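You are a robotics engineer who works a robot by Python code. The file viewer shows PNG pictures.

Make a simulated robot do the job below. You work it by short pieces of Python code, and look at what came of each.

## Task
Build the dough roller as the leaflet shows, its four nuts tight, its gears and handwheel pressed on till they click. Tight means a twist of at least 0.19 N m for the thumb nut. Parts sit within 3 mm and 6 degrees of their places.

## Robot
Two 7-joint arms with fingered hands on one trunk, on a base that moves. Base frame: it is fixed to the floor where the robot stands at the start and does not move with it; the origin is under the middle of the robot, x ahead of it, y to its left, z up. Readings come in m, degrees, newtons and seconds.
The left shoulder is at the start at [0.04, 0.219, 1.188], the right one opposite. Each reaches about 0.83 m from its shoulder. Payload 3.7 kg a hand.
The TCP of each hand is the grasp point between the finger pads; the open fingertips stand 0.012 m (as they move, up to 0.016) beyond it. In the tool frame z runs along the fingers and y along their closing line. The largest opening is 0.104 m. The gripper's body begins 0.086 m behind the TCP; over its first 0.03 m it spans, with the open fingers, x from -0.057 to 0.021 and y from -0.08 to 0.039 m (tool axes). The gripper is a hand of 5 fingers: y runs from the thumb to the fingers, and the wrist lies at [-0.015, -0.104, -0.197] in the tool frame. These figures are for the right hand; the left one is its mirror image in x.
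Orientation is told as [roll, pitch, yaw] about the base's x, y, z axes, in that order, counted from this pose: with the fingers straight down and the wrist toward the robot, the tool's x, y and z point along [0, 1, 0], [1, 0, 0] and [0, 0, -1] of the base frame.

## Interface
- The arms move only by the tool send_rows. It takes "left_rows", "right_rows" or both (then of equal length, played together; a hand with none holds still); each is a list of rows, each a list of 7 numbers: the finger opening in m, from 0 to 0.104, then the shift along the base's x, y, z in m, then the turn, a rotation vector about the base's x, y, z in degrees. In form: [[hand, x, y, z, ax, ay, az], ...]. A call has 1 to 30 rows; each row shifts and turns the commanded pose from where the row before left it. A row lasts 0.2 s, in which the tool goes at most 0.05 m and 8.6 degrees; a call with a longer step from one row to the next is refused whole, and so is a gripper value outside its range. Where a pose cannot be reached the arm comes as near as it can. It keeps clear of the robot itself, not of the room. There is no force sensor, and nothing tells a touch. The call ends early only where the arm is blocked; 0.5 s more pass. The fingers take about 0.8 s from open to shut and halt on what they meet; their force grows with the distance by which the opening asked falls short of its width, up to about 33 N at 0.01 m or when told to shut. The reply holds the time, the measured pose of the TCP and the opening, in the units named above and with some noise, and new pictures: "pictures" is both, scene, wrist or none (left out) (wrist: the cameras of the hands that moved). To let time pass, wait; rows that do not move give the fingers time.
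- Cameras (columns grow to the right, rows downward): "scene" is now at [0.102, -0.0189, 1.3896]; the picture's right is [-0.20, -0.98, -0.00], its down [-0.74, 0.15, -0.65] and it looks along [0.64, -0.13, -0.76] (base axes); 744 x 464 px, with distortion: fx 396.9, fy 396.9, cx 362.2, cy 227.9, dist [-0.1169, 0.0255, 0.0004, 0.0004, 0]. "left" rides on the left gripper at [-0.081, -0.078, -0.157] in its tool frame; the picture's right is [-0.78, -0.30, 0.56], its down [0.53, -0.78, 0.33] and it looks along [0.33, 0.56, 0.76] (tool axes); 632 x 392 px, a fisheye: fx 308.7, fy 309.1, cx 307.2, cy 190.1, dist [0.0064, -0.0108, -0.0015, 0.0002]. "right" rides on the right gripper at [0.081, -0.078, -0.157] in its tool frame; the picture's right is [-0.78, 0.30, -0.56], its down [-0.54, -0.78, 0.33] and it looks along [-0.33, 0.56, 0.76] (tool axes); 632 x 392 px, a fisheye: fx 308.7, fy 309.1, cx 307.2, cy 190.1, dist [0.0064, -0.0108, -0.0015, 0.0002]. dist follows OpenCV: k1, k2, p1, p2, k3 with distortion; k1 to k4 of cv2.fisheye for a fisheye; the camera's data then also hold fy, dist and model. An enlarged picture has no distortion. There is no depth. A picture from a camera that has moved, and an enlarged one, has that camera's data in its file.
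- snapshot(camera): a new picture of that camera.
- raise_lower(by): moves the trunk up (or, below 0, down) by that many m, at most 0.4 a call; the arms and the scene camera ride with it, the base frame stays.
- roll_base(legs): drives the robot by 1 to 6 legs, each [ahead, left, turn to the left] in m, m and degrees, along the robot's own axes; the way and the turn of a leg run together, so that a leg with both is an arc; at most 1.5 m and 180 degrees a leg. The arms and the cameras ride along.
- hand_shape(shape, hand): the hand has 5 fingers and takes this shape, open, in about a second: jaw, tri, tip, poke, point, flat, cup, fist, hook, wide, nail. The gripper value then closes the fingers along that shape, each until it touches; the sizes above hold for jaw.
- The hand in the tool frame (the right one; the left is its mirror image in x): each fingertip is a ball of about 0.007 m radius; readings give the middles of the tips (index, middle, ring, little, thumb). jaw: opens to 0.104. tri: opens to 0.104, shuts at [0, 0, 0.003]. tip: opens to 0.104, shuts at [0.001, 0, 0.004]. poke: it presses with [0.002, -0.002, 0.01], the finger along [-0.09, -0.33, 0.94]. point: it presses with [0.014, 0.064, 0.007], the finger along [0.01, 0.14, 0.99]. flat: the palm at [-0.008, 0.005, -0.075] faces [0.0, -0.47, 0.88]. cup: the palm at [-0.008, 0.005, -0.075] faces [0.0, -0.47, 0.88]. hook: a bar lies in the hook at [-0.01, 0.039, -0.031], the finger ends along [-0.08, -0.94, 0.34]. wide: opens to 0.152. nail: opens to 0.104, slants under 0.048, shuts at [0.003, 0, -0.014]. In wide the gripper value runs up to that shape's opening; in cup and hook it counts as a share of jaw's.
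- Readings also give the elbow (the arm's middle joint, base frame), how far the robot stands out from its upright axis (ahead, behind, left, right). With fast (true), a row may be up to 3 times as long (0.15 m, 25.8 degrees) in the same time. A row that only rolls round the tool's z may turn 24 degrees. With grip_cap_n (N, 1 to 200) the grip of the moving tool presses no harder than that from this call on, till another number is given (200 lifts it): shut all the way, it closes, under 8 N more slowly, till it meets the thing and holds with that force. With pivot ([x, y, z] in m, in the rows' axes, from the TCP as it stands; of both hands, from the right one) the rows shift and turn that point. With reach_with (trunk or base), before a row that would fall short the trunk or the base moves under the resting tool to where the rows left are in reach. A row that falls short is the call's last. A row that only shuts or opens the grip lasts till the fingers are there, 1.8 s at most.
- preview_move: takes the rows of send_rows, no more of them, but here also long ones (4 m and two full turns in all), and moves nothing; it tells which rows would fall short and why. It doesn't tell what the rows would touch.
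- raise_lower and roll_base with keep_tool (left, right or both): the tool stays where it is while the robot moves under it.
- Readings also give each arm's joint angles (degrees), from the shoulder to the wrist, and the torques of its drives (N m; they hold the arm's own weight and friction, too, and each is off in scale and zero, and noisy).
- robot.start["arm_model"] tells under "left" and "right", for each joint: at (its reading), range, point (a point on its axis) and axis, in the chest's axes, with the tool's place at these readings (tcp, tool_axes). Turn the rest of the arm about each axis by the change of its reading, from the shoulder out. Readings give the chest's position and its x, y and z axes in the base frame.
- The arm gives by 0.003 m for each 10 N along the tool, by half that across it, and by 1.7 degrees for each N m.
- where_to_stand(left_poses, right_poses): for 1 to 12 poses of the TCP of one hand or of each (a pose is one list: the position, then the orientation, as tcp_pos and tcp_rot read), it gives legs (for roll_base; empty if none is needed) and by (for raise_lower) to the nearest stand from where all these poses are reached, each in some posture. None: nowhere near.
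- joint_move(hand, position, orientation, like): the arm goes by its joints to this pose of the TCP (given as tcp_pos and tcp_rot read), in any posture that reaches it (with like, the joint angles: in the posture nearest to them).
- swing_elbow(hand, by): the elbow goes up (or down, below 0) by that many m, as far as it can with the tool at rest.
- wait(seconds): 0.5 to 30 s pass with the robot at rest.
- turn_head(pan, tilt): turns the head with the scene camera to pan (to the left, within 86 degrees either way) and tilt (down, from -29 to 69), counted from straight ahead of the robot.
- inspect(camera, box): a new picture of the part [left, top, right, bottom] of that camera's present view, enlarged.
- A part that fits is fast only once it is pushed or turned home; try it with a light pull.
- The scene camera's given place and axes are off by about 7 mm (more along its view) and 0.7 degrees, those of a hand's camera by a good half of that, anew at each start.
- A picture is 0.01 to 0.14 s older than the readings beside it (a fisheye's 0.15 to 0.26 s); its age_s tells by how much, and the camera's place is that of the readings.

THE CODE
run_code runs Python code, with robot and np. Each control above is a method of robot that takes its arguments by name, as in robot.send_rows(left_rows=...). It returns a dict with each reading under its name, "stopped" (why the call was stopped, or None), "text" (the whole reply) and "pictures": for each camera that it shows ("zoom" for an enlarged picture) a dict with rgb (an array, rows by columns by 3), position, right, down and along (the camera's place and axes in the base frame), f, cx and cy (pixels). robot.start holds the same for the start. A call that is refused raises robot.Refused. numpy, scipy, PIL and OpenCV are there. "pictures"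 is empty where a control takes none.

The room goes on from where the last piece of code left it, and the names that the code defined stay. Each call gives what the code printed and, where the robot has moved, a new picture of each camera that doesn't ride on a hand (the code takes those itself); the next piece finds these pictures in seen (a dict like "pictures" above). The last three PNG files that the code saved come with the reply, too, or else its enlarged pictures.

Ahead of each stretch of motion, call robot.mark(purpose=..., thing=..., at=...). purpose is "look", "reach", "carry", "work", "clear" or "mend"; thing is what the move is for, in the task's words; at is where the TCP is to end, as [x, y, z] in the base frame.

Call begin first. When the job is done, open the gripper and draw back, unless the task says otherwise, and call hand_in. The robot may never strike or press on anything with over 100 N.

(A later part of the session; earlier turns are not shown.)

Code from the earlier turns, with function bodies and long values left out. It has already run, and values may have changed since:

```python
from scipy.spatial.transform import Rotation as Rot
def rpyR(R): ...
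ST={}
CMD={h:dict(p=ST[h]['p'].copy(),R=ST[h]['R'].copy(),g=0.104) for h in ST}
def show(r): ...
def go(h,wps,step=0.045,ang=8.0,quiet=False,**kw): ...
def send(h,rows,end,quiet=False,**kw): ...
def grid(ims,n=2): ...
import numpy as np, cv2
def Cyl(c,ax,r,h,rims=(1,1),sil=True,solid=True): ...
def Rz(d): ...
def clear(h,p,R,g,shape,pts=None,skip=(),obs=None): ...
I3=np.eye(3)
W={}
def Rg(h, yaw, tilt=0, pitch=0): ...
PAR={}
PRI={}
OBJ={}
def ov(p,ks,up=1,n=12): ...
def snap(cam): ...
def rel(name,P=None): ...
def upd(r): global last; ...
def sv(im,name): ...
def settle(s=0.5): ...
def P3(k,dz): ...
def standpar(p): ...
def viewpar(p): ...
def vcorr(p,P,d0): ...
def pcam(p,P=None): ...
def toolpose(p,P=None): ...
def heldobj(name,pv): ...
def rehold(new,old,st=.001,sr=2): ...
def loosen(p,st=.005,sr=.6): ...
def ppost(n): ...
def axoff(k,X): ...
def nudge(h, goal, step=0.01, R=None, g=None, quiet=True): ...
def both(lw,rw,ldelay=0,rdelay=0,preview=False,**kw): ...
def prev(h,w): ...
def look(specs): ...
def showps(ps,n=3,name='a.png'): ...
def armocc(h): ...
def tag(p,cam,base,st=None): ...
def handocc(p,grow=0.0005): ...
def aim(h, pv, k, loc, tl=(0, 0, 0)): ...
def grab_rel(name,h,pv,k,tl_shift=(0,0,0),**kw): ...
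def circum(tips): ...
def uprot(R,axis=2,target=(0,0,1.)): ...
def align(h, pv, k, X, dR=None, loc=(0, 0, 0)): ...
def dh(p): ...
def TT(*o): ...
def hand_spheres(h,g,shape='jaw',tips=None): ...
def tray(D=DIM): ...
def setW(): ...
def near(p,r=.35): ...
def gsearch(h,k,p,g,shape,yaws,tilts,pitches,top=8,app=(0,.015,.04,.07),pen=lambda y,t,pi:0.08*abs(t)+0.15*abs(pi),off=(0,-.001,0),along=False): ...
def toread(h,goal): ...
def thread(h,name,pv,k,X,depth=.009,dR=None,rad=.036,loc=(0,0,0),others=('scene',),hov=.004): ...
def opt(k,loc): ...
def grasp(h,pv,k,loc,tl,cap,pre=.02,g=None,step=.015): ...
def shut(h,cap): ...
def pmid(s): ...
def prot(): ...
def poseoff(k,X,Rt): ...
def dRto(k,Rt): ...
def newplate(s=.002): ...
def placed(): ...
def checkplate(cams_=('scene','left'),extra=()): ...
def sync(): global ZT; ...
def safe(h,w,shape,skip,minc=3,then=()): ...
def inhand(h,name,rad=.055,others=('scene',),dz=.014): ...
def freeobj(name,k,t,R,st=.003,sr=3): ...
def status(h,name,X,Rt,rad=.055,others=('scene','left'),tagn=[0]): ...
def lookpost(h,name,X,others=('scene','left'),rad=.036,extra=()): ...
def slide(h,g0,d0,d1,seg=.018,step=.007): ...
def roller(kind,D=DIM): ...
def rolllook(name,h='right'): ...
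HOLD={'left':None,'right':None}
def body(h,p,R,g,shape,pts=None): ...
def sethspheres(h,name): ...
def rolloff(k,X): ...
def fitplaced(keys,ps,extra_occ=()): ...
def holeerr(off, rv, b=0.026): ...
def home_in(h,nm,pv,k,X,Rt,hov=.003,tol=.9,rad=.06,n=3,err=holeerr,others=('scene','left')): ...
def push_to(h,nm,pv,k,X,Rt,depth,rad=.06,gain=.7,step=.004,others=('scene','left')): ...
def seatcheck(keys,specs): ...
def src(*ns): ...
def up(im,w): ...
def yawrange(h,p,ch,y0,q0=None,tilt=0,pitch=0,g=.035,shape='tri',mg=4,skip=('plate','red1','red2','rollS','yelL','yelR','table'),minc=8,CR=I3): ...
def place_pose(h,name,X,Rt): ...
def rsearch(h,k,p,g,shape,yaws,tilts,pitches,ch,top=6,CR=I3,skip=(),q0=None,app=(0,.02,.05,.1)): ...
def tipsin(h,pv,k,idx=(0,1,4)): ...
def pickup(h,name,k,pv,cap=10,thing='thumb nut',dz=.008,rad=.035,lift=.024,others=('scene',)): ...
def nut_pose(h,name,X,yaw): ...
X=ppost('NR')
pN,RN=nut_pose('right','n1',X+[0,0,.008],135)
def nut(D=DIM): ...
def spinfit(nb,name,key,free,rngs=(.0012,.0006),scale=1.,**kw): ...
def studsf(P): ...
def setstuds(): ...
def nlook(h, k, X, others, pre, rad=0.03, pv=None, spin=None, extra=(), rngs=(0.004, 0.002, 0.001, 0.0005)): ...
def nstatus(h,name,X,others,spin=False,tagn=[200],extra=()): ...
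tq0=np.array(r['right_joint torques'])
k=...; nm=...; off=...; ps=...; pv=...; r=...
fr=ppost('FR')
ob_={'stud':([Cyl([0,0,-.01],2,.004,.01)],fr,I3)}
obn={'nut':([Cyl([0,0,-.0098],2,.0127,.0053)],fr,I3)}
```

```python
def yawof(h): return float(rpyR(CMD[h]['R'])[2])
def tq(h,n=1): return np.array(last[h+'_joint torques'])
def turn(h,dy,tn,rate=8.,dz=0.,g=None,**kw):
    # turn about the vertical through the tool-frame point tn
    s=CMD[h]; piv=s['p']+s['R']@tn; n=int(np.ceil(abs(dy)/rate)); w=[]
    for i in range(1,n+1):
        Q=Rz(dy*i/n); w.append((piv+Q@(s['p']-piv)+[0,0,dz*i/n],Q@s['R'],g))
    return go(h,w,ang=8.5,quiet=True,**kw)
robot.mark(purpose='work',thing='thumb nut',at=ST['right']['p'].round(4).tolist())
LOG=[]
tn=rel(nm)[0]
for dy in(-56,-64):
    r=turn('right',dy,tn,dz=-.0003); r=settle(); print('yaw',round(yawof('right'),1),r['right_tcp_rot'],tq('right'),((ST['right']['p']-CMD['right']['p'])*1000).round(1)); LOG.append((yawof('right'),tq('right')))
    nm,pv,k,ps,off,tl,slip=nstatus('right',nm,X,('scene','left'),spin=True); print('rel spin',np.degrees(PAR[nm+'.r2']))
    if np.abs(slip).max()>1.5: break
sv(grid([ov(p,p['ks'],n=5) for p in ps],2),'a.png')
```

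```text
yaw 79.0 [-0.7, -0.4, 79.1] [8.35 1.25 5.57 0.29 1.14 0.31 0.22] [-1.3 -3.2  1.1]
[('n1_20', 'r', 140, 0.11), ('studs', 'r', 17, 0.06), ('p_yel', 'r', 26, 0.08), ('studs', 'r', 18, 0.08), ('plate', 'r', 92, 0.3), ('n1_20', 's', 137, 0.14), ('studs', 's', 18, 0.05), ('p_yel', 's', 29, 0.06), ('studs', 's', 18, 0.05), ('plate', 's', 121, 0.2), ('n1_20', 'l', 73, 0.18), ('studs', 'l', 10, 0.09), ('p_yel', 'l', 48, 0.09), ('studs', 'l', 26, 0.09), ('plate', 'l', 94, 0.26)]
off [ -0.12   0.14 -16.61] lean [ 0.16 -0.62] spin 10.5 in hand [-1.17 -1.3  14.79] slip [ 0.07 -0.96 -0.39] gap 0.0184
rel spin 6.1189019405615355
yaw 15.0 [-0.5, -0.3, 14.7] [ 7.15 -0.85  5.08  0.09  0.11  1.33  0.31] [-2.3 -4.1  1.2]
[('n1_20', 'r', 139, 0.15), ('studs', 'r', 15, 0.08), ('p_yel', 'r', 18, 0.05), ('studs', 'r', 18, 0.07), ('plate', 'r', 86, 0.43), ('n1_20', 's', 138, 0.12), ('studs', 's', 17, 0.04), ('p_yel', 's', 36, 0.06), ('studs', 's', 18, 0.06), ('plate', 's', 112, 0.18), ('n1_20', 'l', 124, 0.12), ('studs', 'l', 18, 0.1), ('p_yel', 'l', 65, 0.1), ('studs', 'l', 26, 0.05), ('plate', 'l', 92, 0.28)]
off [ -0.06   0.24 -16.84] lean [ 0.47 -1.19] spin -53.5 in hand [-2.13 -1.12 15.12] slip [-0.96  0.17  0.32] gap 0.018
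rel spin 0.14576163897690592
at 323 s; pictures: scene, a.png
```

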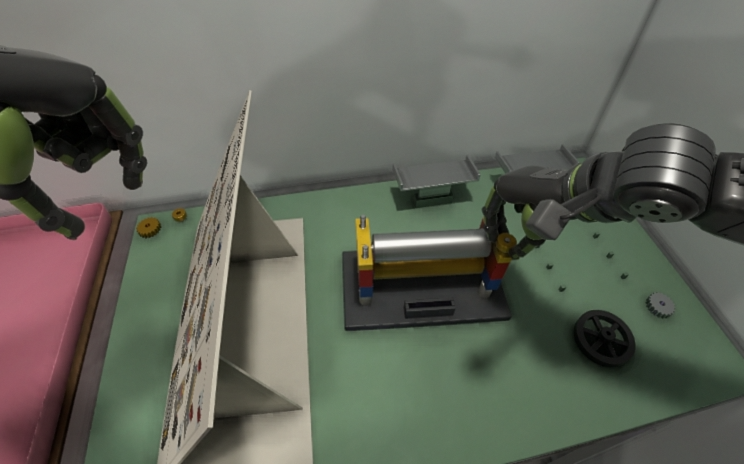

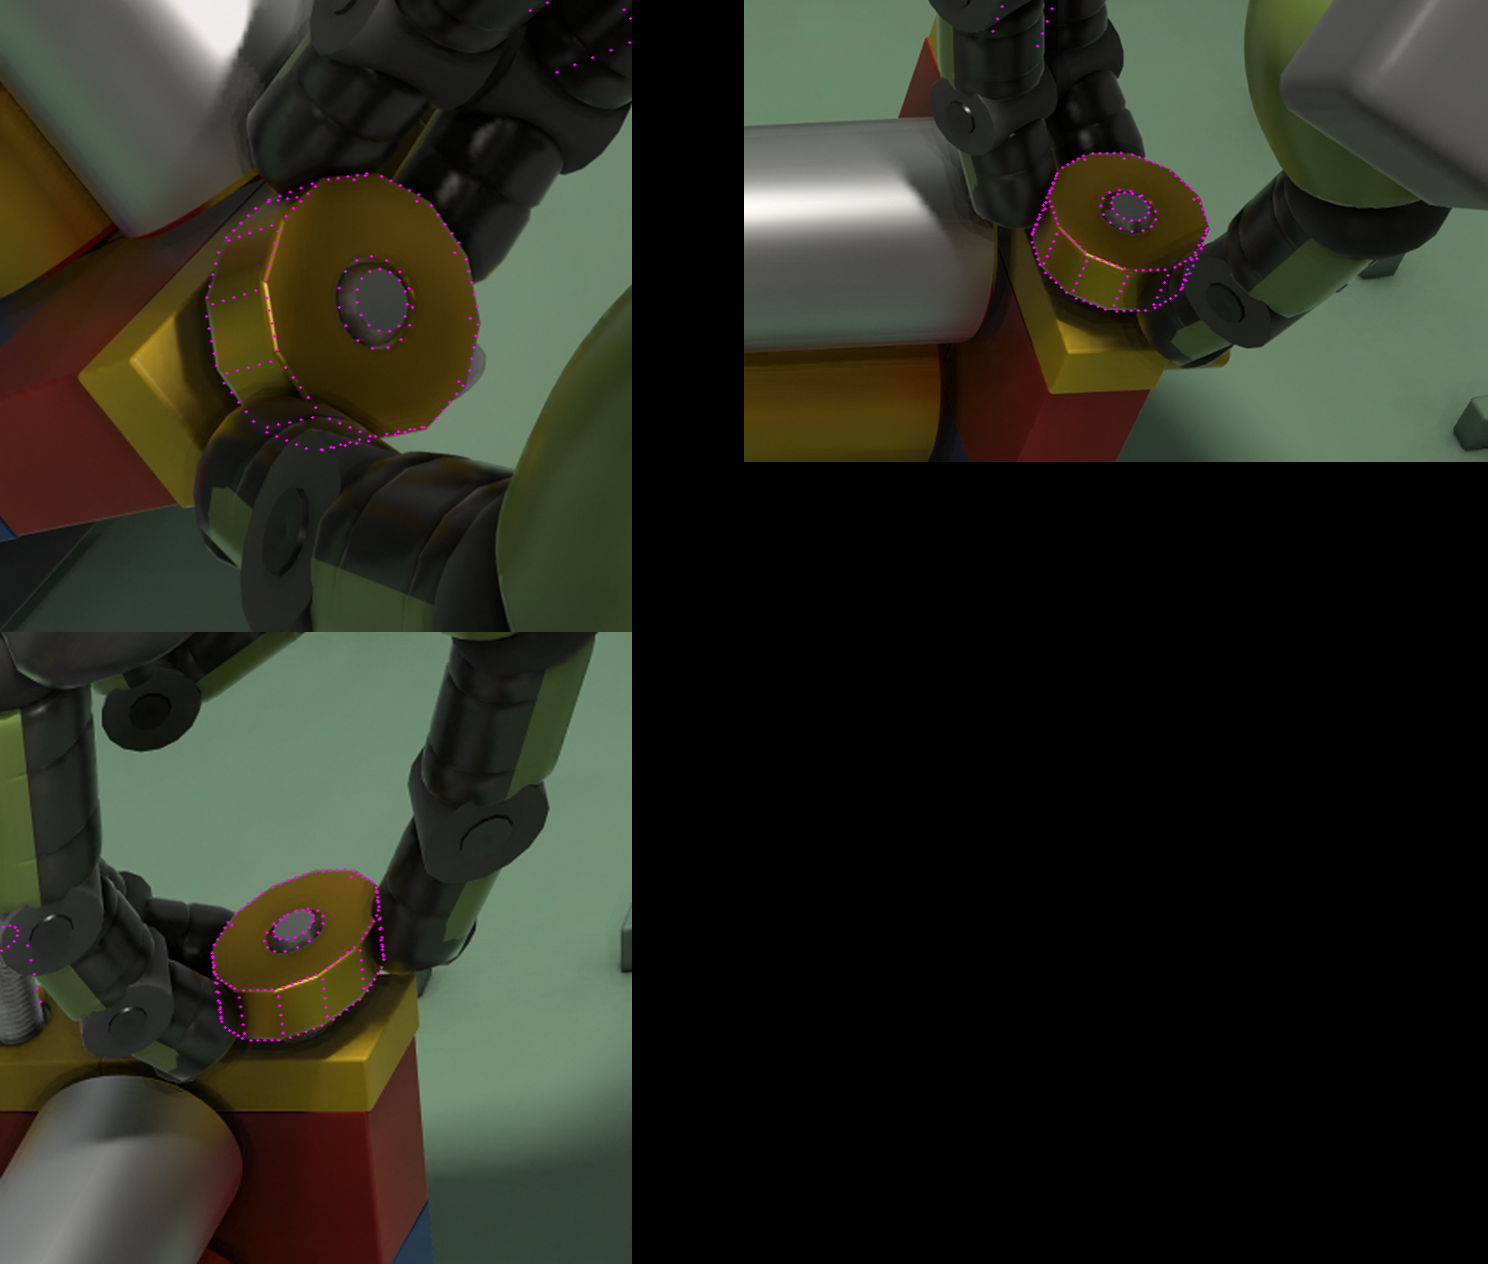

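```python
def rollrows(h,dy,g,rate,s):
    ax=-s['R'][:,2]; n=int(np.ceil(abs(dy)/rate-1e-9)); s['R']=Rot.from_rotvec(ax*np.radians(dy)).as_matrix()@s['R']; s['g']=g
    return [[float(g),0.,0.,0.]+[float(v) for v in ax*dy/n]]*n
def cp(h): return dict(p=CMD[h]['p'].copy(),R=CMD[h]['R'].copy(),g=CMD[h]['g'])
def shiftrow(s,g,d=(0,0,0),R=None):
    rv=np.zeros(3) if R is None else np.degrees(Rot.from_matrix(R@s['R'].T).as_rotvec()); s['p']=s['p']+d; s['g']=g
    if R is not None: s['R']=R
    return [[float(g)]+[float(v) for v in d]+[float(v) for v in rv]]
def nfree(name,h,X,others,t0,R0,spin=True):
    k=freeobj(name,'nutNR',t0,R0,.001,1.0); PRI[name+'.r2']=(0,.2); pv=snap(h)
    ps,nb=nlook(h,k,X,others,name+'.',pv=pv,spin=name+'.r2' if spin else None); _,t,R=OBJ[k][0](PAR); tp,tR=toolpose(pv)
    print('nut off',((t-X)*1000).round(2),'lean',np.degrees(R[:2,2]).round(1),'spin%30',round(np.degrees(np.arctan2(R[1,0],R[0,0]))%30,1),'tcp-nut',((tp-t)*1000).round(2),'yaw',ST[h] and round(rpyR(ST[h]['R'])[2],1))
    return t,R,tp,ps
_,tN,RN_=OBJ[k][0](PAR)
s=cp('right'); rows=shiftrow(s,.032)
rows+=shiftrow(s,.032,np.array([-.0003,-.0016,.0004]),Rg('right',yawof('right')))
rows+=rollrows('right',130,.032,17,s); print(robot.preview_move(right_rows=rows)['text'].split('\n')[0])
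t0=last['t']; r=send('right',rows,s,quiet=True); r=settle(); print(r['t']-t0,((ST['right']['p']-CMD['right']['p'])*1000).round(1),tq('right'),r['right_fingertips'])
tN,RN_,tp,ps=nfree('nf1','right',X,('scene','left'),tN,RN_)
sv(grid([ov(p,p['ks'],n=5) for p in ps],2),'a.png')
```

```text
every row is in reach
3.6000000000000227 [-0.6 -0.8  1.3] [13.33  0.91  5.77 -0.16  0.76 -0.08  0.19] [[0.0095, 0.0229, 0.0047], [-0.0083, 0.0243, 0.004], [-0.0251, -0.0073, -0.0548], [-0.038, -0.0086, -0.0615], [-0.0001, -0.0248, 0.0036]]
[('nf1', 'r', 154, 0.14), ('studs', 'r', 11, 0.36), ('p_yel', 'r', 39, 0.46), ('studs', 'r', 30, 0.51), ('plate', 'r', 74, 0.5), ('nf1', 's', 5, 0.12), ('plate', 's', 106, 0.23), ('nf1', 'l', 76, 0.25), ('studs', 'l', 17, 0.07), ('p_yel', 'l', 33, 0.15), ('studs', 'l', 21, 0.06), ('plate', 'l', 89, 0.27)]
nut off [ -0.06   1.37 -15.99] lean [ 0.3 -0.4] spin%30 9.6 tcp-nut [-0.07 -0.37 15.27] yaw 144.7
at 327 s; pictures: scene, a.png
```

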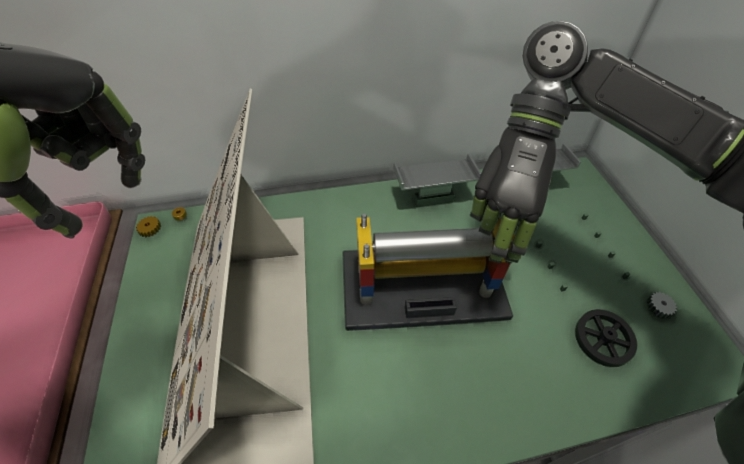

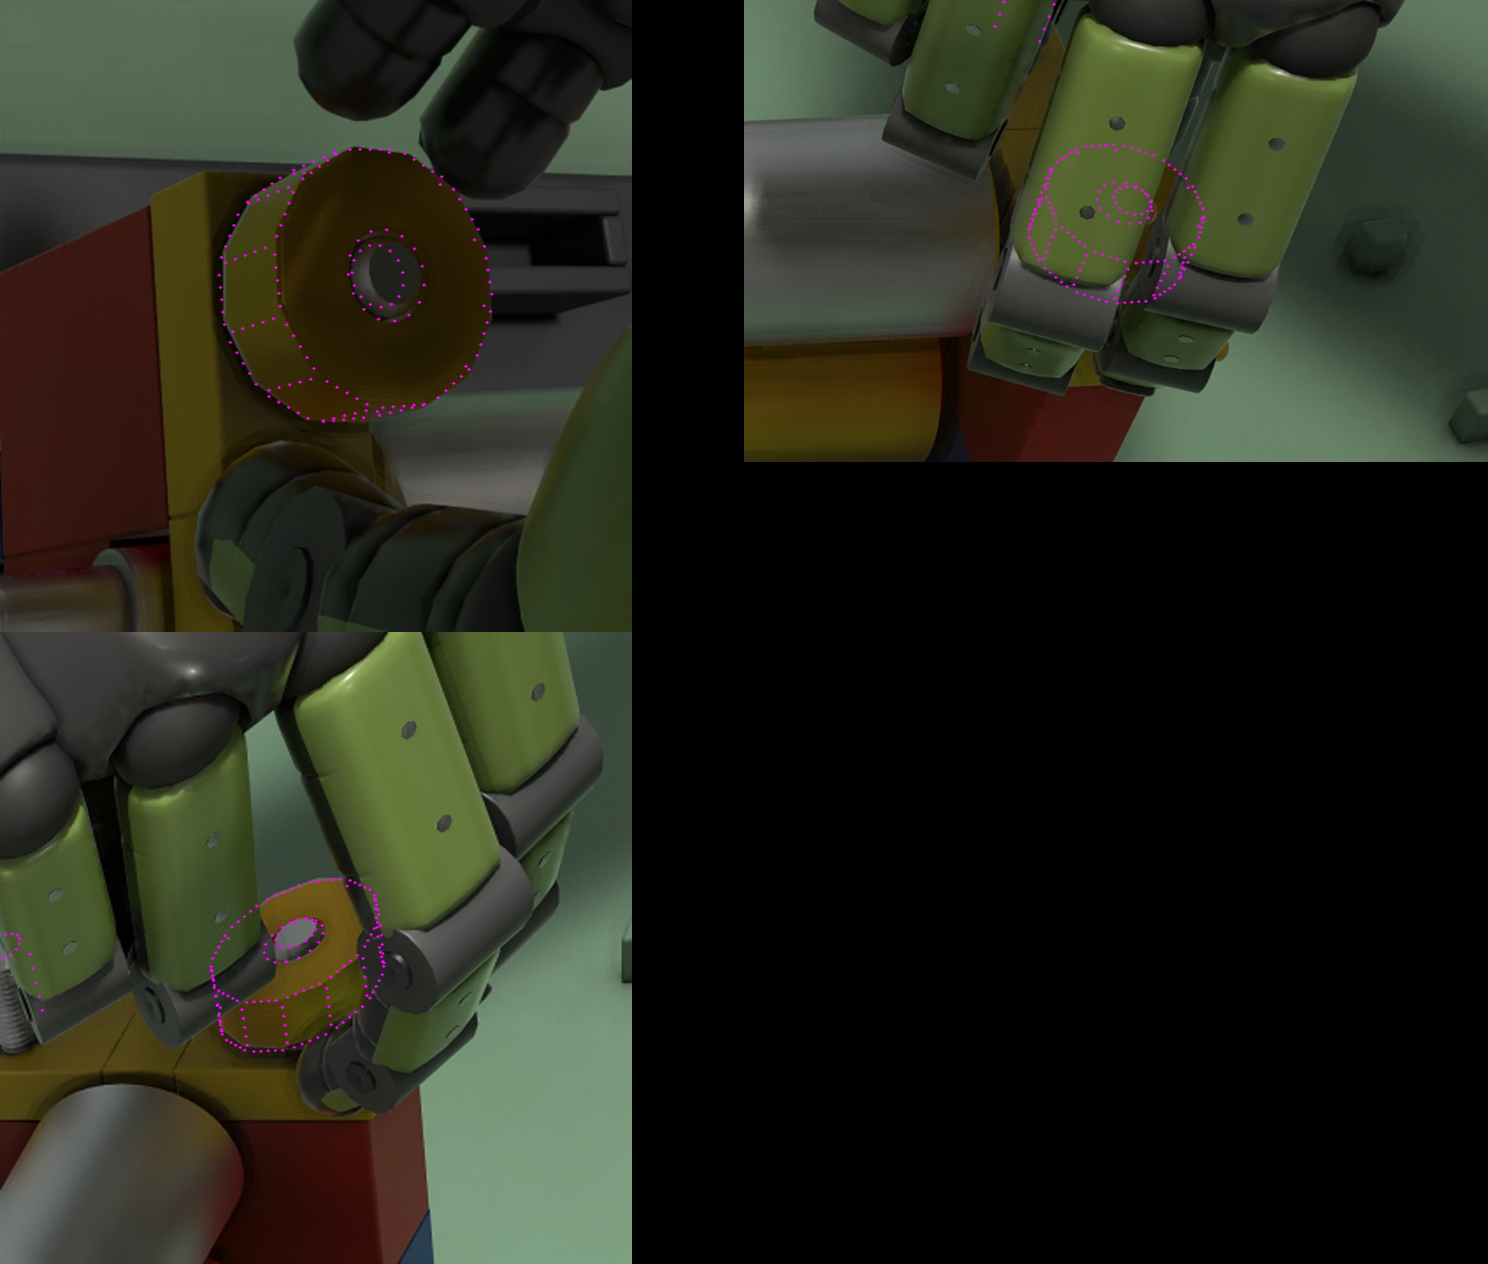

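```python
NZ={}; NSP={}; CNT=[0]
def nutz(h,n,others,show_=False):
    # nut on post n: height and spin
    X=ppost(n); CNT[0]+=1; name=f'nf{CNT[0]}'; k=freeobj(name,'nutNR',X+[0,0,NZ[n]],Rz(NSP.get(n,0)),.0002,.4); PRI[name+'.r2']=(0,.2); PRI[name+'.t2']=(X[2]+NZ[n],.001); pv=snap(h)
    ps,nb=nlook(h,k,X,others,name+'.',pv=pv,spin=name+'.r2',rngs=(.003,.0015,.001,.0005)); _,t,R=OBJ[k][0](PAR); tp,tR=toolpose(pv); NZ[n]=t[2]-X[2]; NSP[n]=np.degrees(np.arctan2(R[1,0],R[0,0]))%30
    print('NUT z',round(NZ[n]*1000,2),'xy',((t-X)[:2]*1000).round(2),'spin',round(NSP[n],1),'tcp-nut',((tp-t)*1000).round(2),'yaw',round(rpyR(ST[h]['R'])[2],1),'tq',tq(h))
    if show_: sv(grid([ov(p,p['ks'],n=5) for p in ps],2),'a.png')
    return tp-t,ps
NZ['NR']=-.0168
s=cp('right'); rows=shiftrow(s,.032,np.array([0,0,-.0008])); rows=[] ; s=cp('right')
rows+=shiftrow(s,0.); rows+=rollrows('right',-130,0.,13,s)
t0=last['t']; r=send('right',rows,s,quiet=True,grip_cap_n=10); r=settle(); print(r['t']-t0,((ST['right']['p']-CMD['right']['p'])*1000).round(1),r['right_fingertips'])
e,ps=nutz('right','NR',('scene','left'),True)
```

```text
4.0 [-1.4 -4.3  2.2] [[0.0086, 0.015, 0.0039], [-0.0093, 0.0141, 0.0028], [-0.0249, -0.005, -0.0653], [-0.037, -0.0056, -0.0695], [-0.0008, -0.0177, 0.0035]]
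[('nf1', 'r', 138, 0.09), ('studs', 'r', 17, 0.07), ('p_yel', 'r', 22, 0.09), ('studs', 'r', 17, 0.08), ('plate', 'r', 85, 0.37), ('nf1', 's', 132, 0.1), ('studs', 's', 17, 0.06), ('p_yel', 's', 39, 0.08), ('studs', 's', 18, 0.08), ('plate', 's', 111, 0.23), ('nf1', 'l', 129, 0.2), ('studs', 'l', 15, 0.08), ('p_yel', 'l', 68, 0.12), ('studs', 'l', 23, 0.04), ('plate', 'l', 92, 0.34)]
NUT z -17.37 xy [ 0.04 -0.01] spin 0.7 tcp-nut [ 0.36  1.48 15.78] yaw 14.7 tq [ 8.55  0.71  6.42  0.   -0.32  1.48  0.31]
at 331 s; pictures: scene, a.png
```

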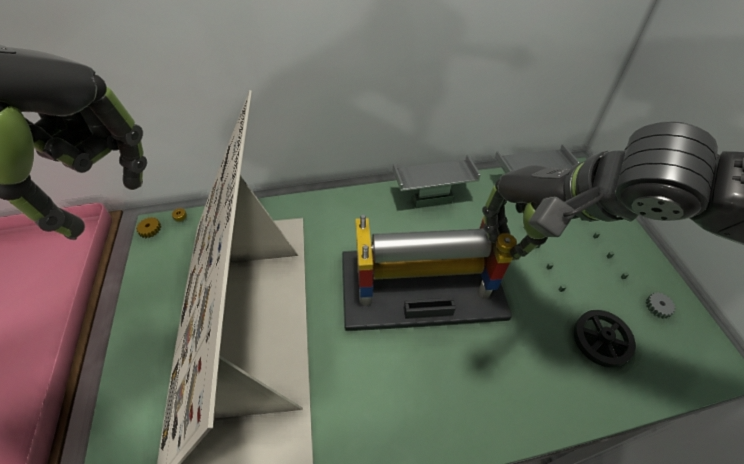

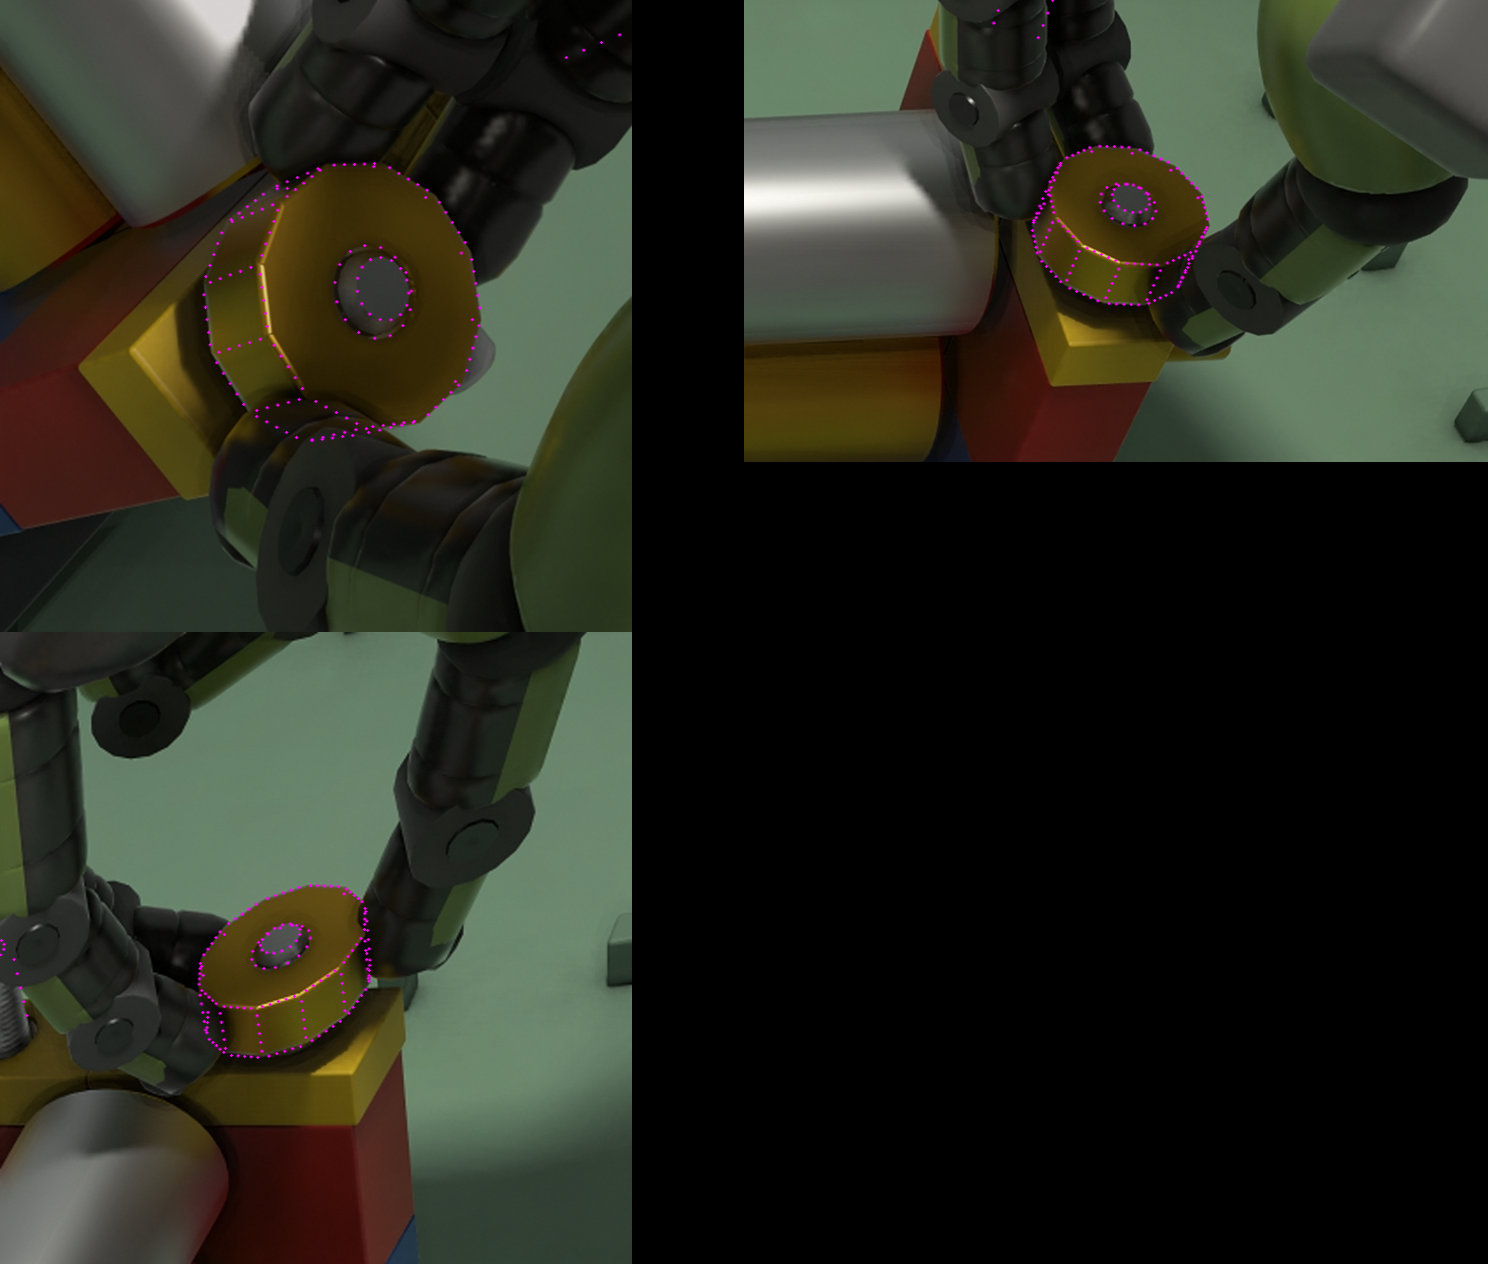

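```python
def cycle(h,span,d=(0,0,-.0005),cap=10,gopen=.032,back=19,fwd=14.5,turnby=None):
    s=cp(h); rows=shiftrow(s,gopen)
    if np.linalg.norm(d)>0: rows+=shiftrow(s,gopen,np.array(d,float))
    rows+=rollrows(h,span,gopen,back,s); rows+=shiftrow(s,0.); rows+=rollrows(h,-(span if turnby is None else turnby),0.,fwd,s)
    t0=last['t']; r=send(h,rows,s,quiet=True,grip_cap_n=cap); print('dt',round(r['t']-t0,1),'err',((ST[h]['p']-CMD[h]['p'])*1000).round(1),'rot',r[h+'_tcp_rot'],'gap',r[h+'_finger_gap'],tq(h)); return r
robot.mark(purpose='work',thing='thumb nut',at=ST['right']['p'].round(4).tolist())
cycle('right',130,(0,-.0013,-.0012))
for i in range(3): cycle('right',130)
r=settle(); NZ['NR']-=.002
e,ps=nutz('right','NR',('scene','left'),True)
```

```text
dt 5.6 err [-2.1 -2.4  1.5] rot [0.0, -0.5, 15.1] gap 0.0184 [ 8.    1.54  6.63 -0.81 -0.94  1.17  0.28]
dt 5.7 err [-2.1 -2.3  2. ] rot [0.0, -0.2, 14.9] gap 0.0172 [ 8.66  2.57  6.51 -1.21 -0.65  1.05  0.23]
dt 6.1 err [-2.4 -2.   2.2] rot [0.1, -0.4, 15.3] gap 0.0179 [ 7.98  2.6   6.56 -1.46 -1.11  0.82  0.18]
dt 5.9 err [-2.4 -1.7  2.1] rot [0.0, -0.4, 15.0] gap 0.0188 [ 8.24  1.94  6.65 -0.8  -0.97  1.06  0.26]
[('nf2', 'r', 133, 0.11), ('studs', 'r', 19, 0.04), ('p_yel', 'r', 18, 0.06), ('studs', 'r', 17, 0.06), ('plate', 'r', 81, 0.37), ('nf2', 's', 132, 0.14), ('studs', 's', 19, 0.06), ('p_yel', 's', 24, 0.06), ('studs', 's', 19, 0.04), ('plate', 's', 113, 0.24), ('nf2', 'l', 119, 0.22), ('studs', 'l', 21, 0.1), ('p_yel', 'l', 56, 0.13), ('studs', 'l', 28, 0.08), ('plate', 'l', 89, 0.29)]
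NUT z -19.09 xy [ 0.05 -0.02] spin 29.5 tcp-nut [-0.11  1.39 14.67] yaw 15.0 tq [ 8.59  1.93  6.64 -1.04 -0.85  1.12  0.21]
at 355 s; pictures: scene, a.png
```

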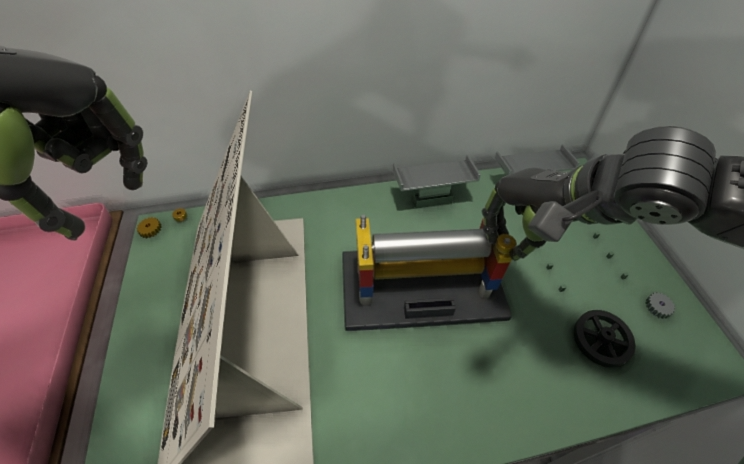

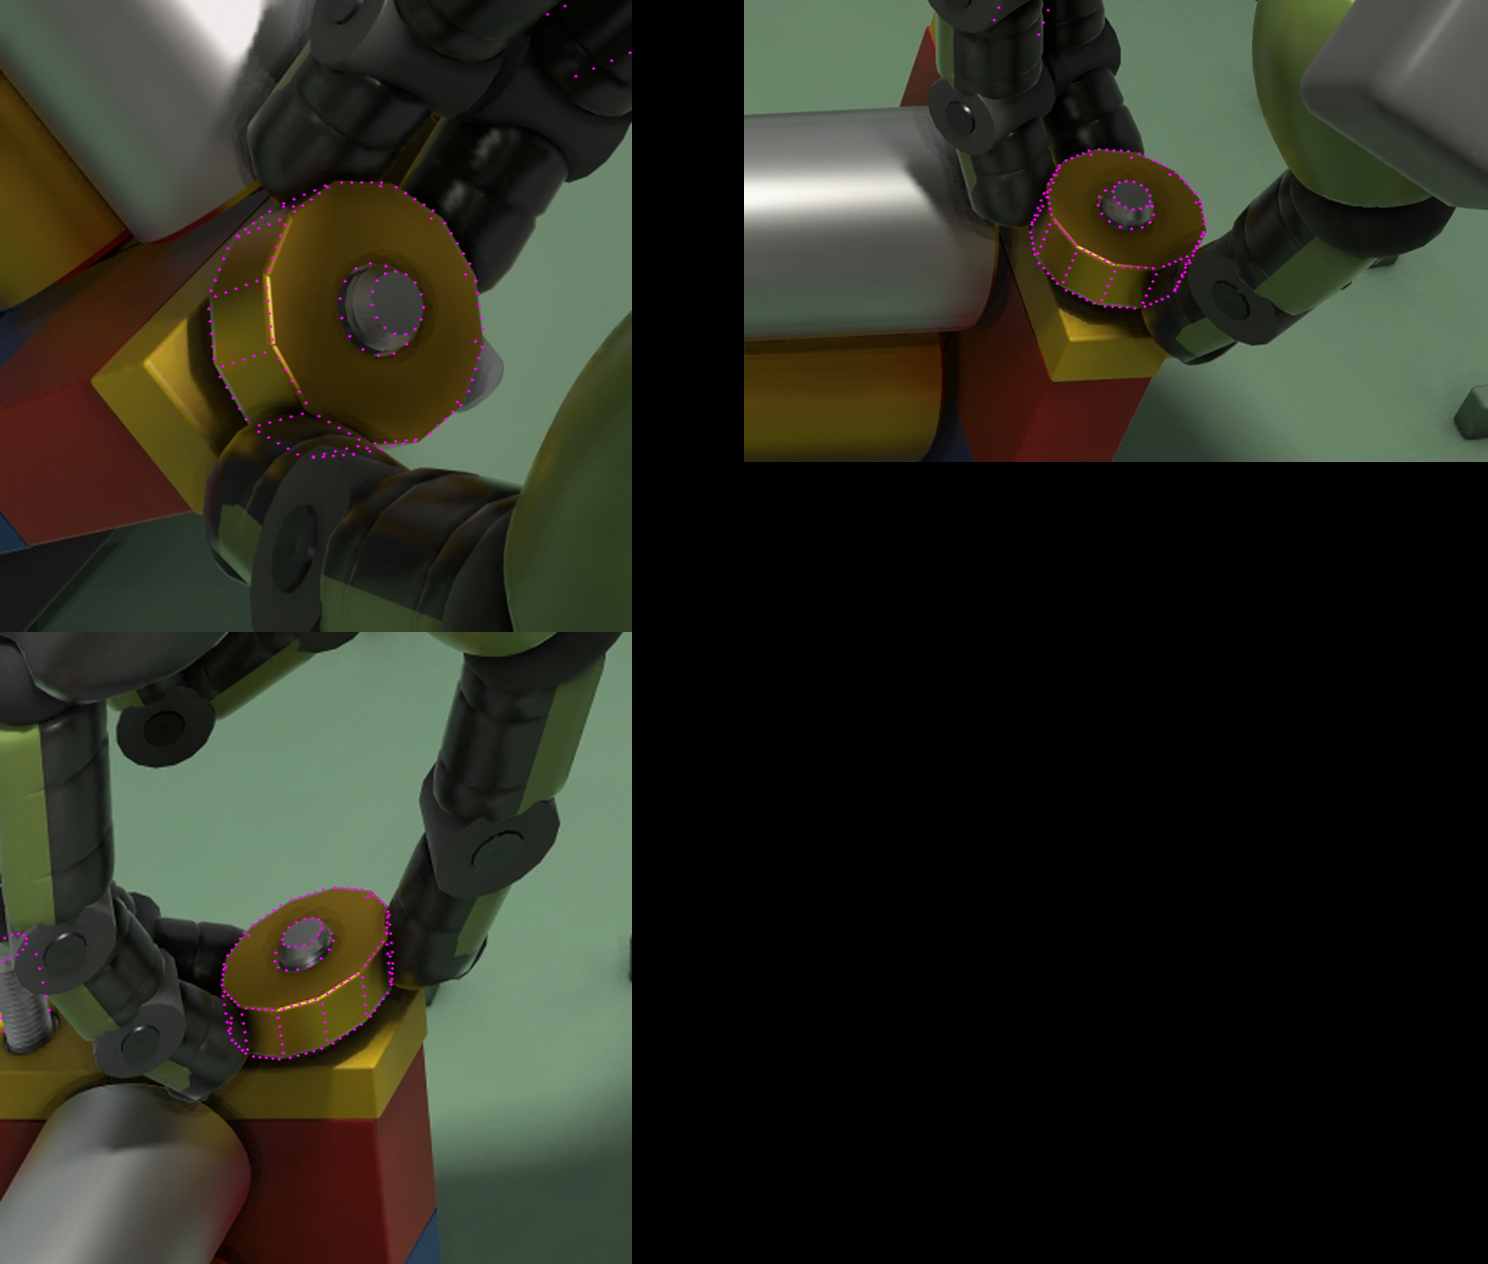

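```python
def twist(h,tau):
    # moment about the line wrist->TCP, from the three wrist drives (raw, with gravity and friction)
    q=last[h+'_joint angles']; am=robot.start['arm_model'][h]; Rk=I3; ax=[]
    for i in range(7):
        a=Rk@np.array(am['axis'][i]); ax.append(a); Rk=Rot.from_rotvec(a/np.linalg.norm(a)*np.radians(q[i]-am['at'][i])).as_matrix()@Rk
    Rt_=Rk@np.array(am['tool_axes']).T; u=Rt_@np.array([.015*(1 if h=='right' else -1),.104,.197]); u/=np.linalg.norm(u)
    M=np.linalg.solve(np.array(ax[4:]),np.array(tau)[4:]); return float(M@u/.883)
print(twist('right',tq('right')))
for i in range(2):
    cycle('right',130,(0,0,-.0004)); r=settle(); z0=NZ['NR']; NZ['NR']-=.0003; print('twist',twist('right',tq('right')),r['right_fingertips'])
    e,ps=nutz('right','NR',('scene','left'),True)
    if z0-NZ['NR']<.00025: break
```

```text
0.11375288622106501
dt 6.0 err [-2.5 -1.2  2. ] rot [-0.1, -0.3, 15.0] gap 0.0194 [ 7.7   3.18  6.1  -1.77 -1.08  0.62  0.13]
twist 0.142128085159858 [[0.0101, 0.0152, 0.0035], [-0.0093, 0.0153, 0.003], [-0.0253, -0.0038, -0.0652], [-0.0375, -0.0043, -0.0707], [-0.0014, -0.0176, 0.0022]]
[('nf3', 'r', 132, 0.09), ('studs', 'r', 18, 0.05), ('p_yel', 'r', 17, 0.07), ('studs', 'r', 19, 0.1), ('plate', 'r', 84, 0.41), ('nf3', 's', 136, 0.1), ('studs', 's', 19, 0.06), ('p_yel', 's', 23, 0.06), ('studs', 's', 17, 0.04), ('plate', 's', 118, 0.2), ('nf3', 'l', 118, 0.22), ('studs', 'l', 20, 0.08), ('p_yel', 'l', 50, 0.12), ('studs', 'l', 27, 0.08), ('plate', 'l', 80, 0.31)]
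NUT z -19.49 xy [0.05 0.02] spin 0.6 tcp-nut [-0.15  1.7  14.85] yaw 15.0 tq [ 8.57  3.6   6.41 -1.65 -1.18  0.73  0.15]
dt 5.7 err [-2.7 -2.2  2.4] rot [0.1, 0.0, 15.0] gap 0.0204 [ 8.4   2.21  6.47 -0.75 -0.88  1.07  0.24]
twist 0.1246528374297495 [[0.0087, 0.016, 0.0033], [-0.0093, 0.0153, 0.003], [-0.0249, -0.0043, -0.0662], [-0.0375, -0.0043, -0.0707], [0.0003, -0.0173, 0.0033]]
[('nf4', 'r', 133, 0.09), ('studs', 'r', 18, 0.05), ('p_yel', 'r', 18, 0.06), ('studs', 'r', 19, 0.08), ('plate', 'r', 84, 0.44), ('nf4', 's', 131, 0.11), ('studs', 's', 19, 0.04), ('p_yel', 's', 24, 0.07), ('studs', 's', 17, 0.04), ('plate', 's', 112, 0.2), ('nf4', 'l', 117, 0.22), ('studs', 'l', 20, 0.07), ('p_yel', 'l', 54, 0.13), ('studs', 'l', 28, 0.08), ('plate', 'l', 86, 0.31)]
NUT z -19.87 xy [0.04 0.05] spin 0.9 tcp-nut [-0.26  0.71 14.86] yaw 15.0 tq [ 8.52  2.3   6.39 -1.09 -0.82  1.05  0.21]
at 367 s; pictures: scene, a.png
```

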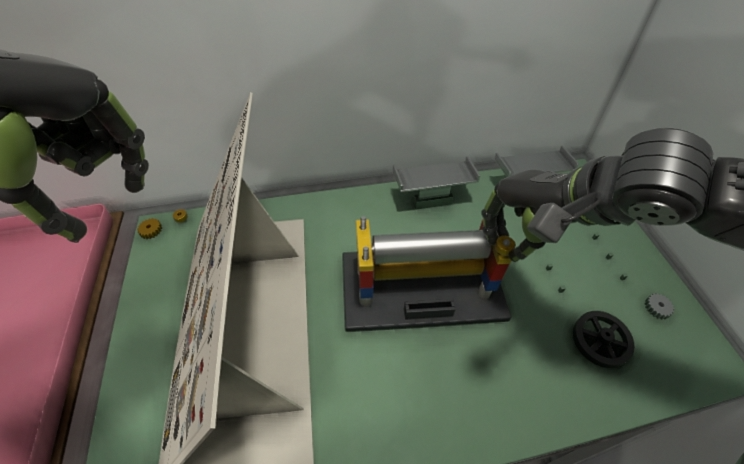

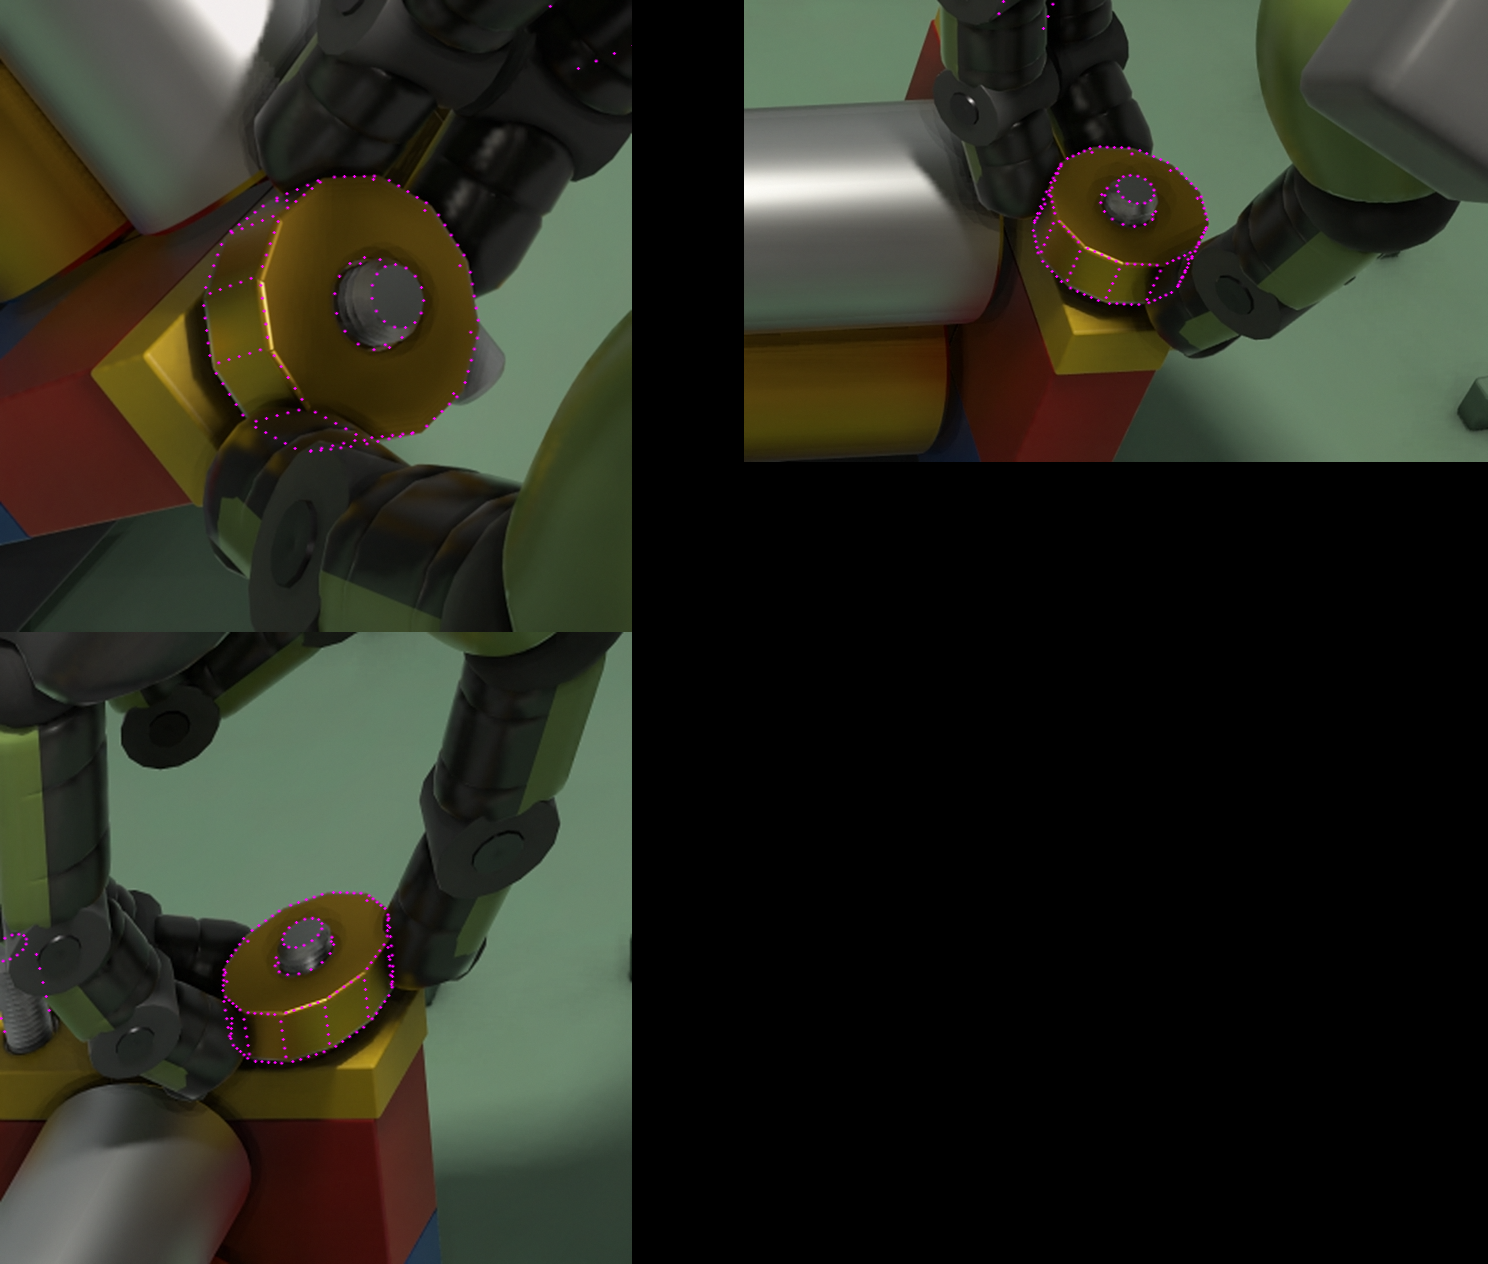

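```python
print(last['robot x, y, heading'],last['chest position'],last['chest axes'],last['head pan, tilt'])
for i in range(3):
    cycle('right',130,(0,0,-.0004)); r=settle(); z0=NZ['NR']; NZ['NR']-=.0003; tw=twist('right',tq('right')); print('twist',tw,r['right_fingertips'])
    e,ps=nutz('right','NR',('scene','left'),True)
    if z0-NZ['NR']<.00025 or tw>.2: break
print(last['robot x, y, heading'],last['chest position'])
```

```text
[0.2049, 0.019, 0.1] [0.2059, 0.019, 1.1909] [[1.0, -0.0001, -0.0007], [0.0001, 1.0, 0.0008], [0.0007, -0.0008, 1.0]] [-11.2, 49.2]
dt 5.7 err [-2.6 -1.7  2.8] rot [0.2, -0.1, 15.0] gap 0.0166 [ 8.65  2.01  6.37 -0.78 -0.74  0.89  0.2 ]
twist 0.09629435493620105 [[0.0102, 0.0137, 0.0044], [-0.0083, 0.014, 0.0046], [-0.0252, -0.0055, -0.0648], [-0.0371, -0.006, -0.0701], [0.0, -0.0182, 0.0027]]
[('nf5', 'r', 129, 0.1), ('studs', 'r', 19, 0.06), ('p_yel', 'r', 17, 0.19), ('studs', 'r', 18, 0.08), ('plate', 'r', 86, 0.45), ('nf5', 's', 127, 0.1), ('studs', 's', 19, 0.09), ('p_yel', 's', 26, 0.09), ('studs', 's', 19, 0.06), ('plate', 's', 118, 0.21), ('nf5', 'l', 114, 0.19), ('studs', 'l', 20, 0.05), ('p_yel', 'l', 53, 0.15), ('studs', 'l', 31, 0.1), ('plate', 'l', 92, 0.34)]
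NUT z -20.35 xy [0.06 0.01] spin 0.2 tcp-nut [ 0.7   1.19 14.71] yaw 15.1 tq [ 8.63  2.32  6.51 -1.07 -0.8   1.07  0.19]
dt 6.1 err [-0.9 -4.3  2.1] rot [0.1, -0.5, 15.5] gap 0.0159 [7.3  0.05 5.76 0.81 0.13 1.72 0.54]
twist 0.21144713147867078 [[0.0078, 0.016, 0.0043], [-0.0094, 0.0141, 0.0033], [-0.0249, -0.004, -0.066], [-0.0369, -0.0059, -0.071], [-0.0041, -0.0157, 0.0032]]
[('nf6', 'r', 134, 0.08), ('studs', 'r', 18, 0.07), ('p_yel', 'r', 22, 0.14), ('studs', 'r', 19, 0.07), ('plate', 'r', 85, 0.37), ('nf6', 's', 133, 0.09), ('studs', 's', 18, 0.05), ('p_yel', 's', 33, 0.1), ('studs', 's', 19, 0.05), ('plate', 's', 112, 0.23), ('nf6', 'l', 127, 0.22), ('studs', 'l', 18, 0.06), ('p_yel', 'l', 54, 0.13), ('studs', 'l', 26, 0.07), ('plate', 'l', 90, 0.26)]
NUT z -20.54 xy [0.06 0.  ] spin 1.4 tcp-nut [ 0.42 -0.95 14.7 ] yaw 15.6 tq [7.55 0.21 5.76 0.57 0.15 1.72 0.46]
[0.2049, 0.019, 0.1] [0.2072, 0.0183, 1.1906]
at 380 s; pictures: scene, a.png
```

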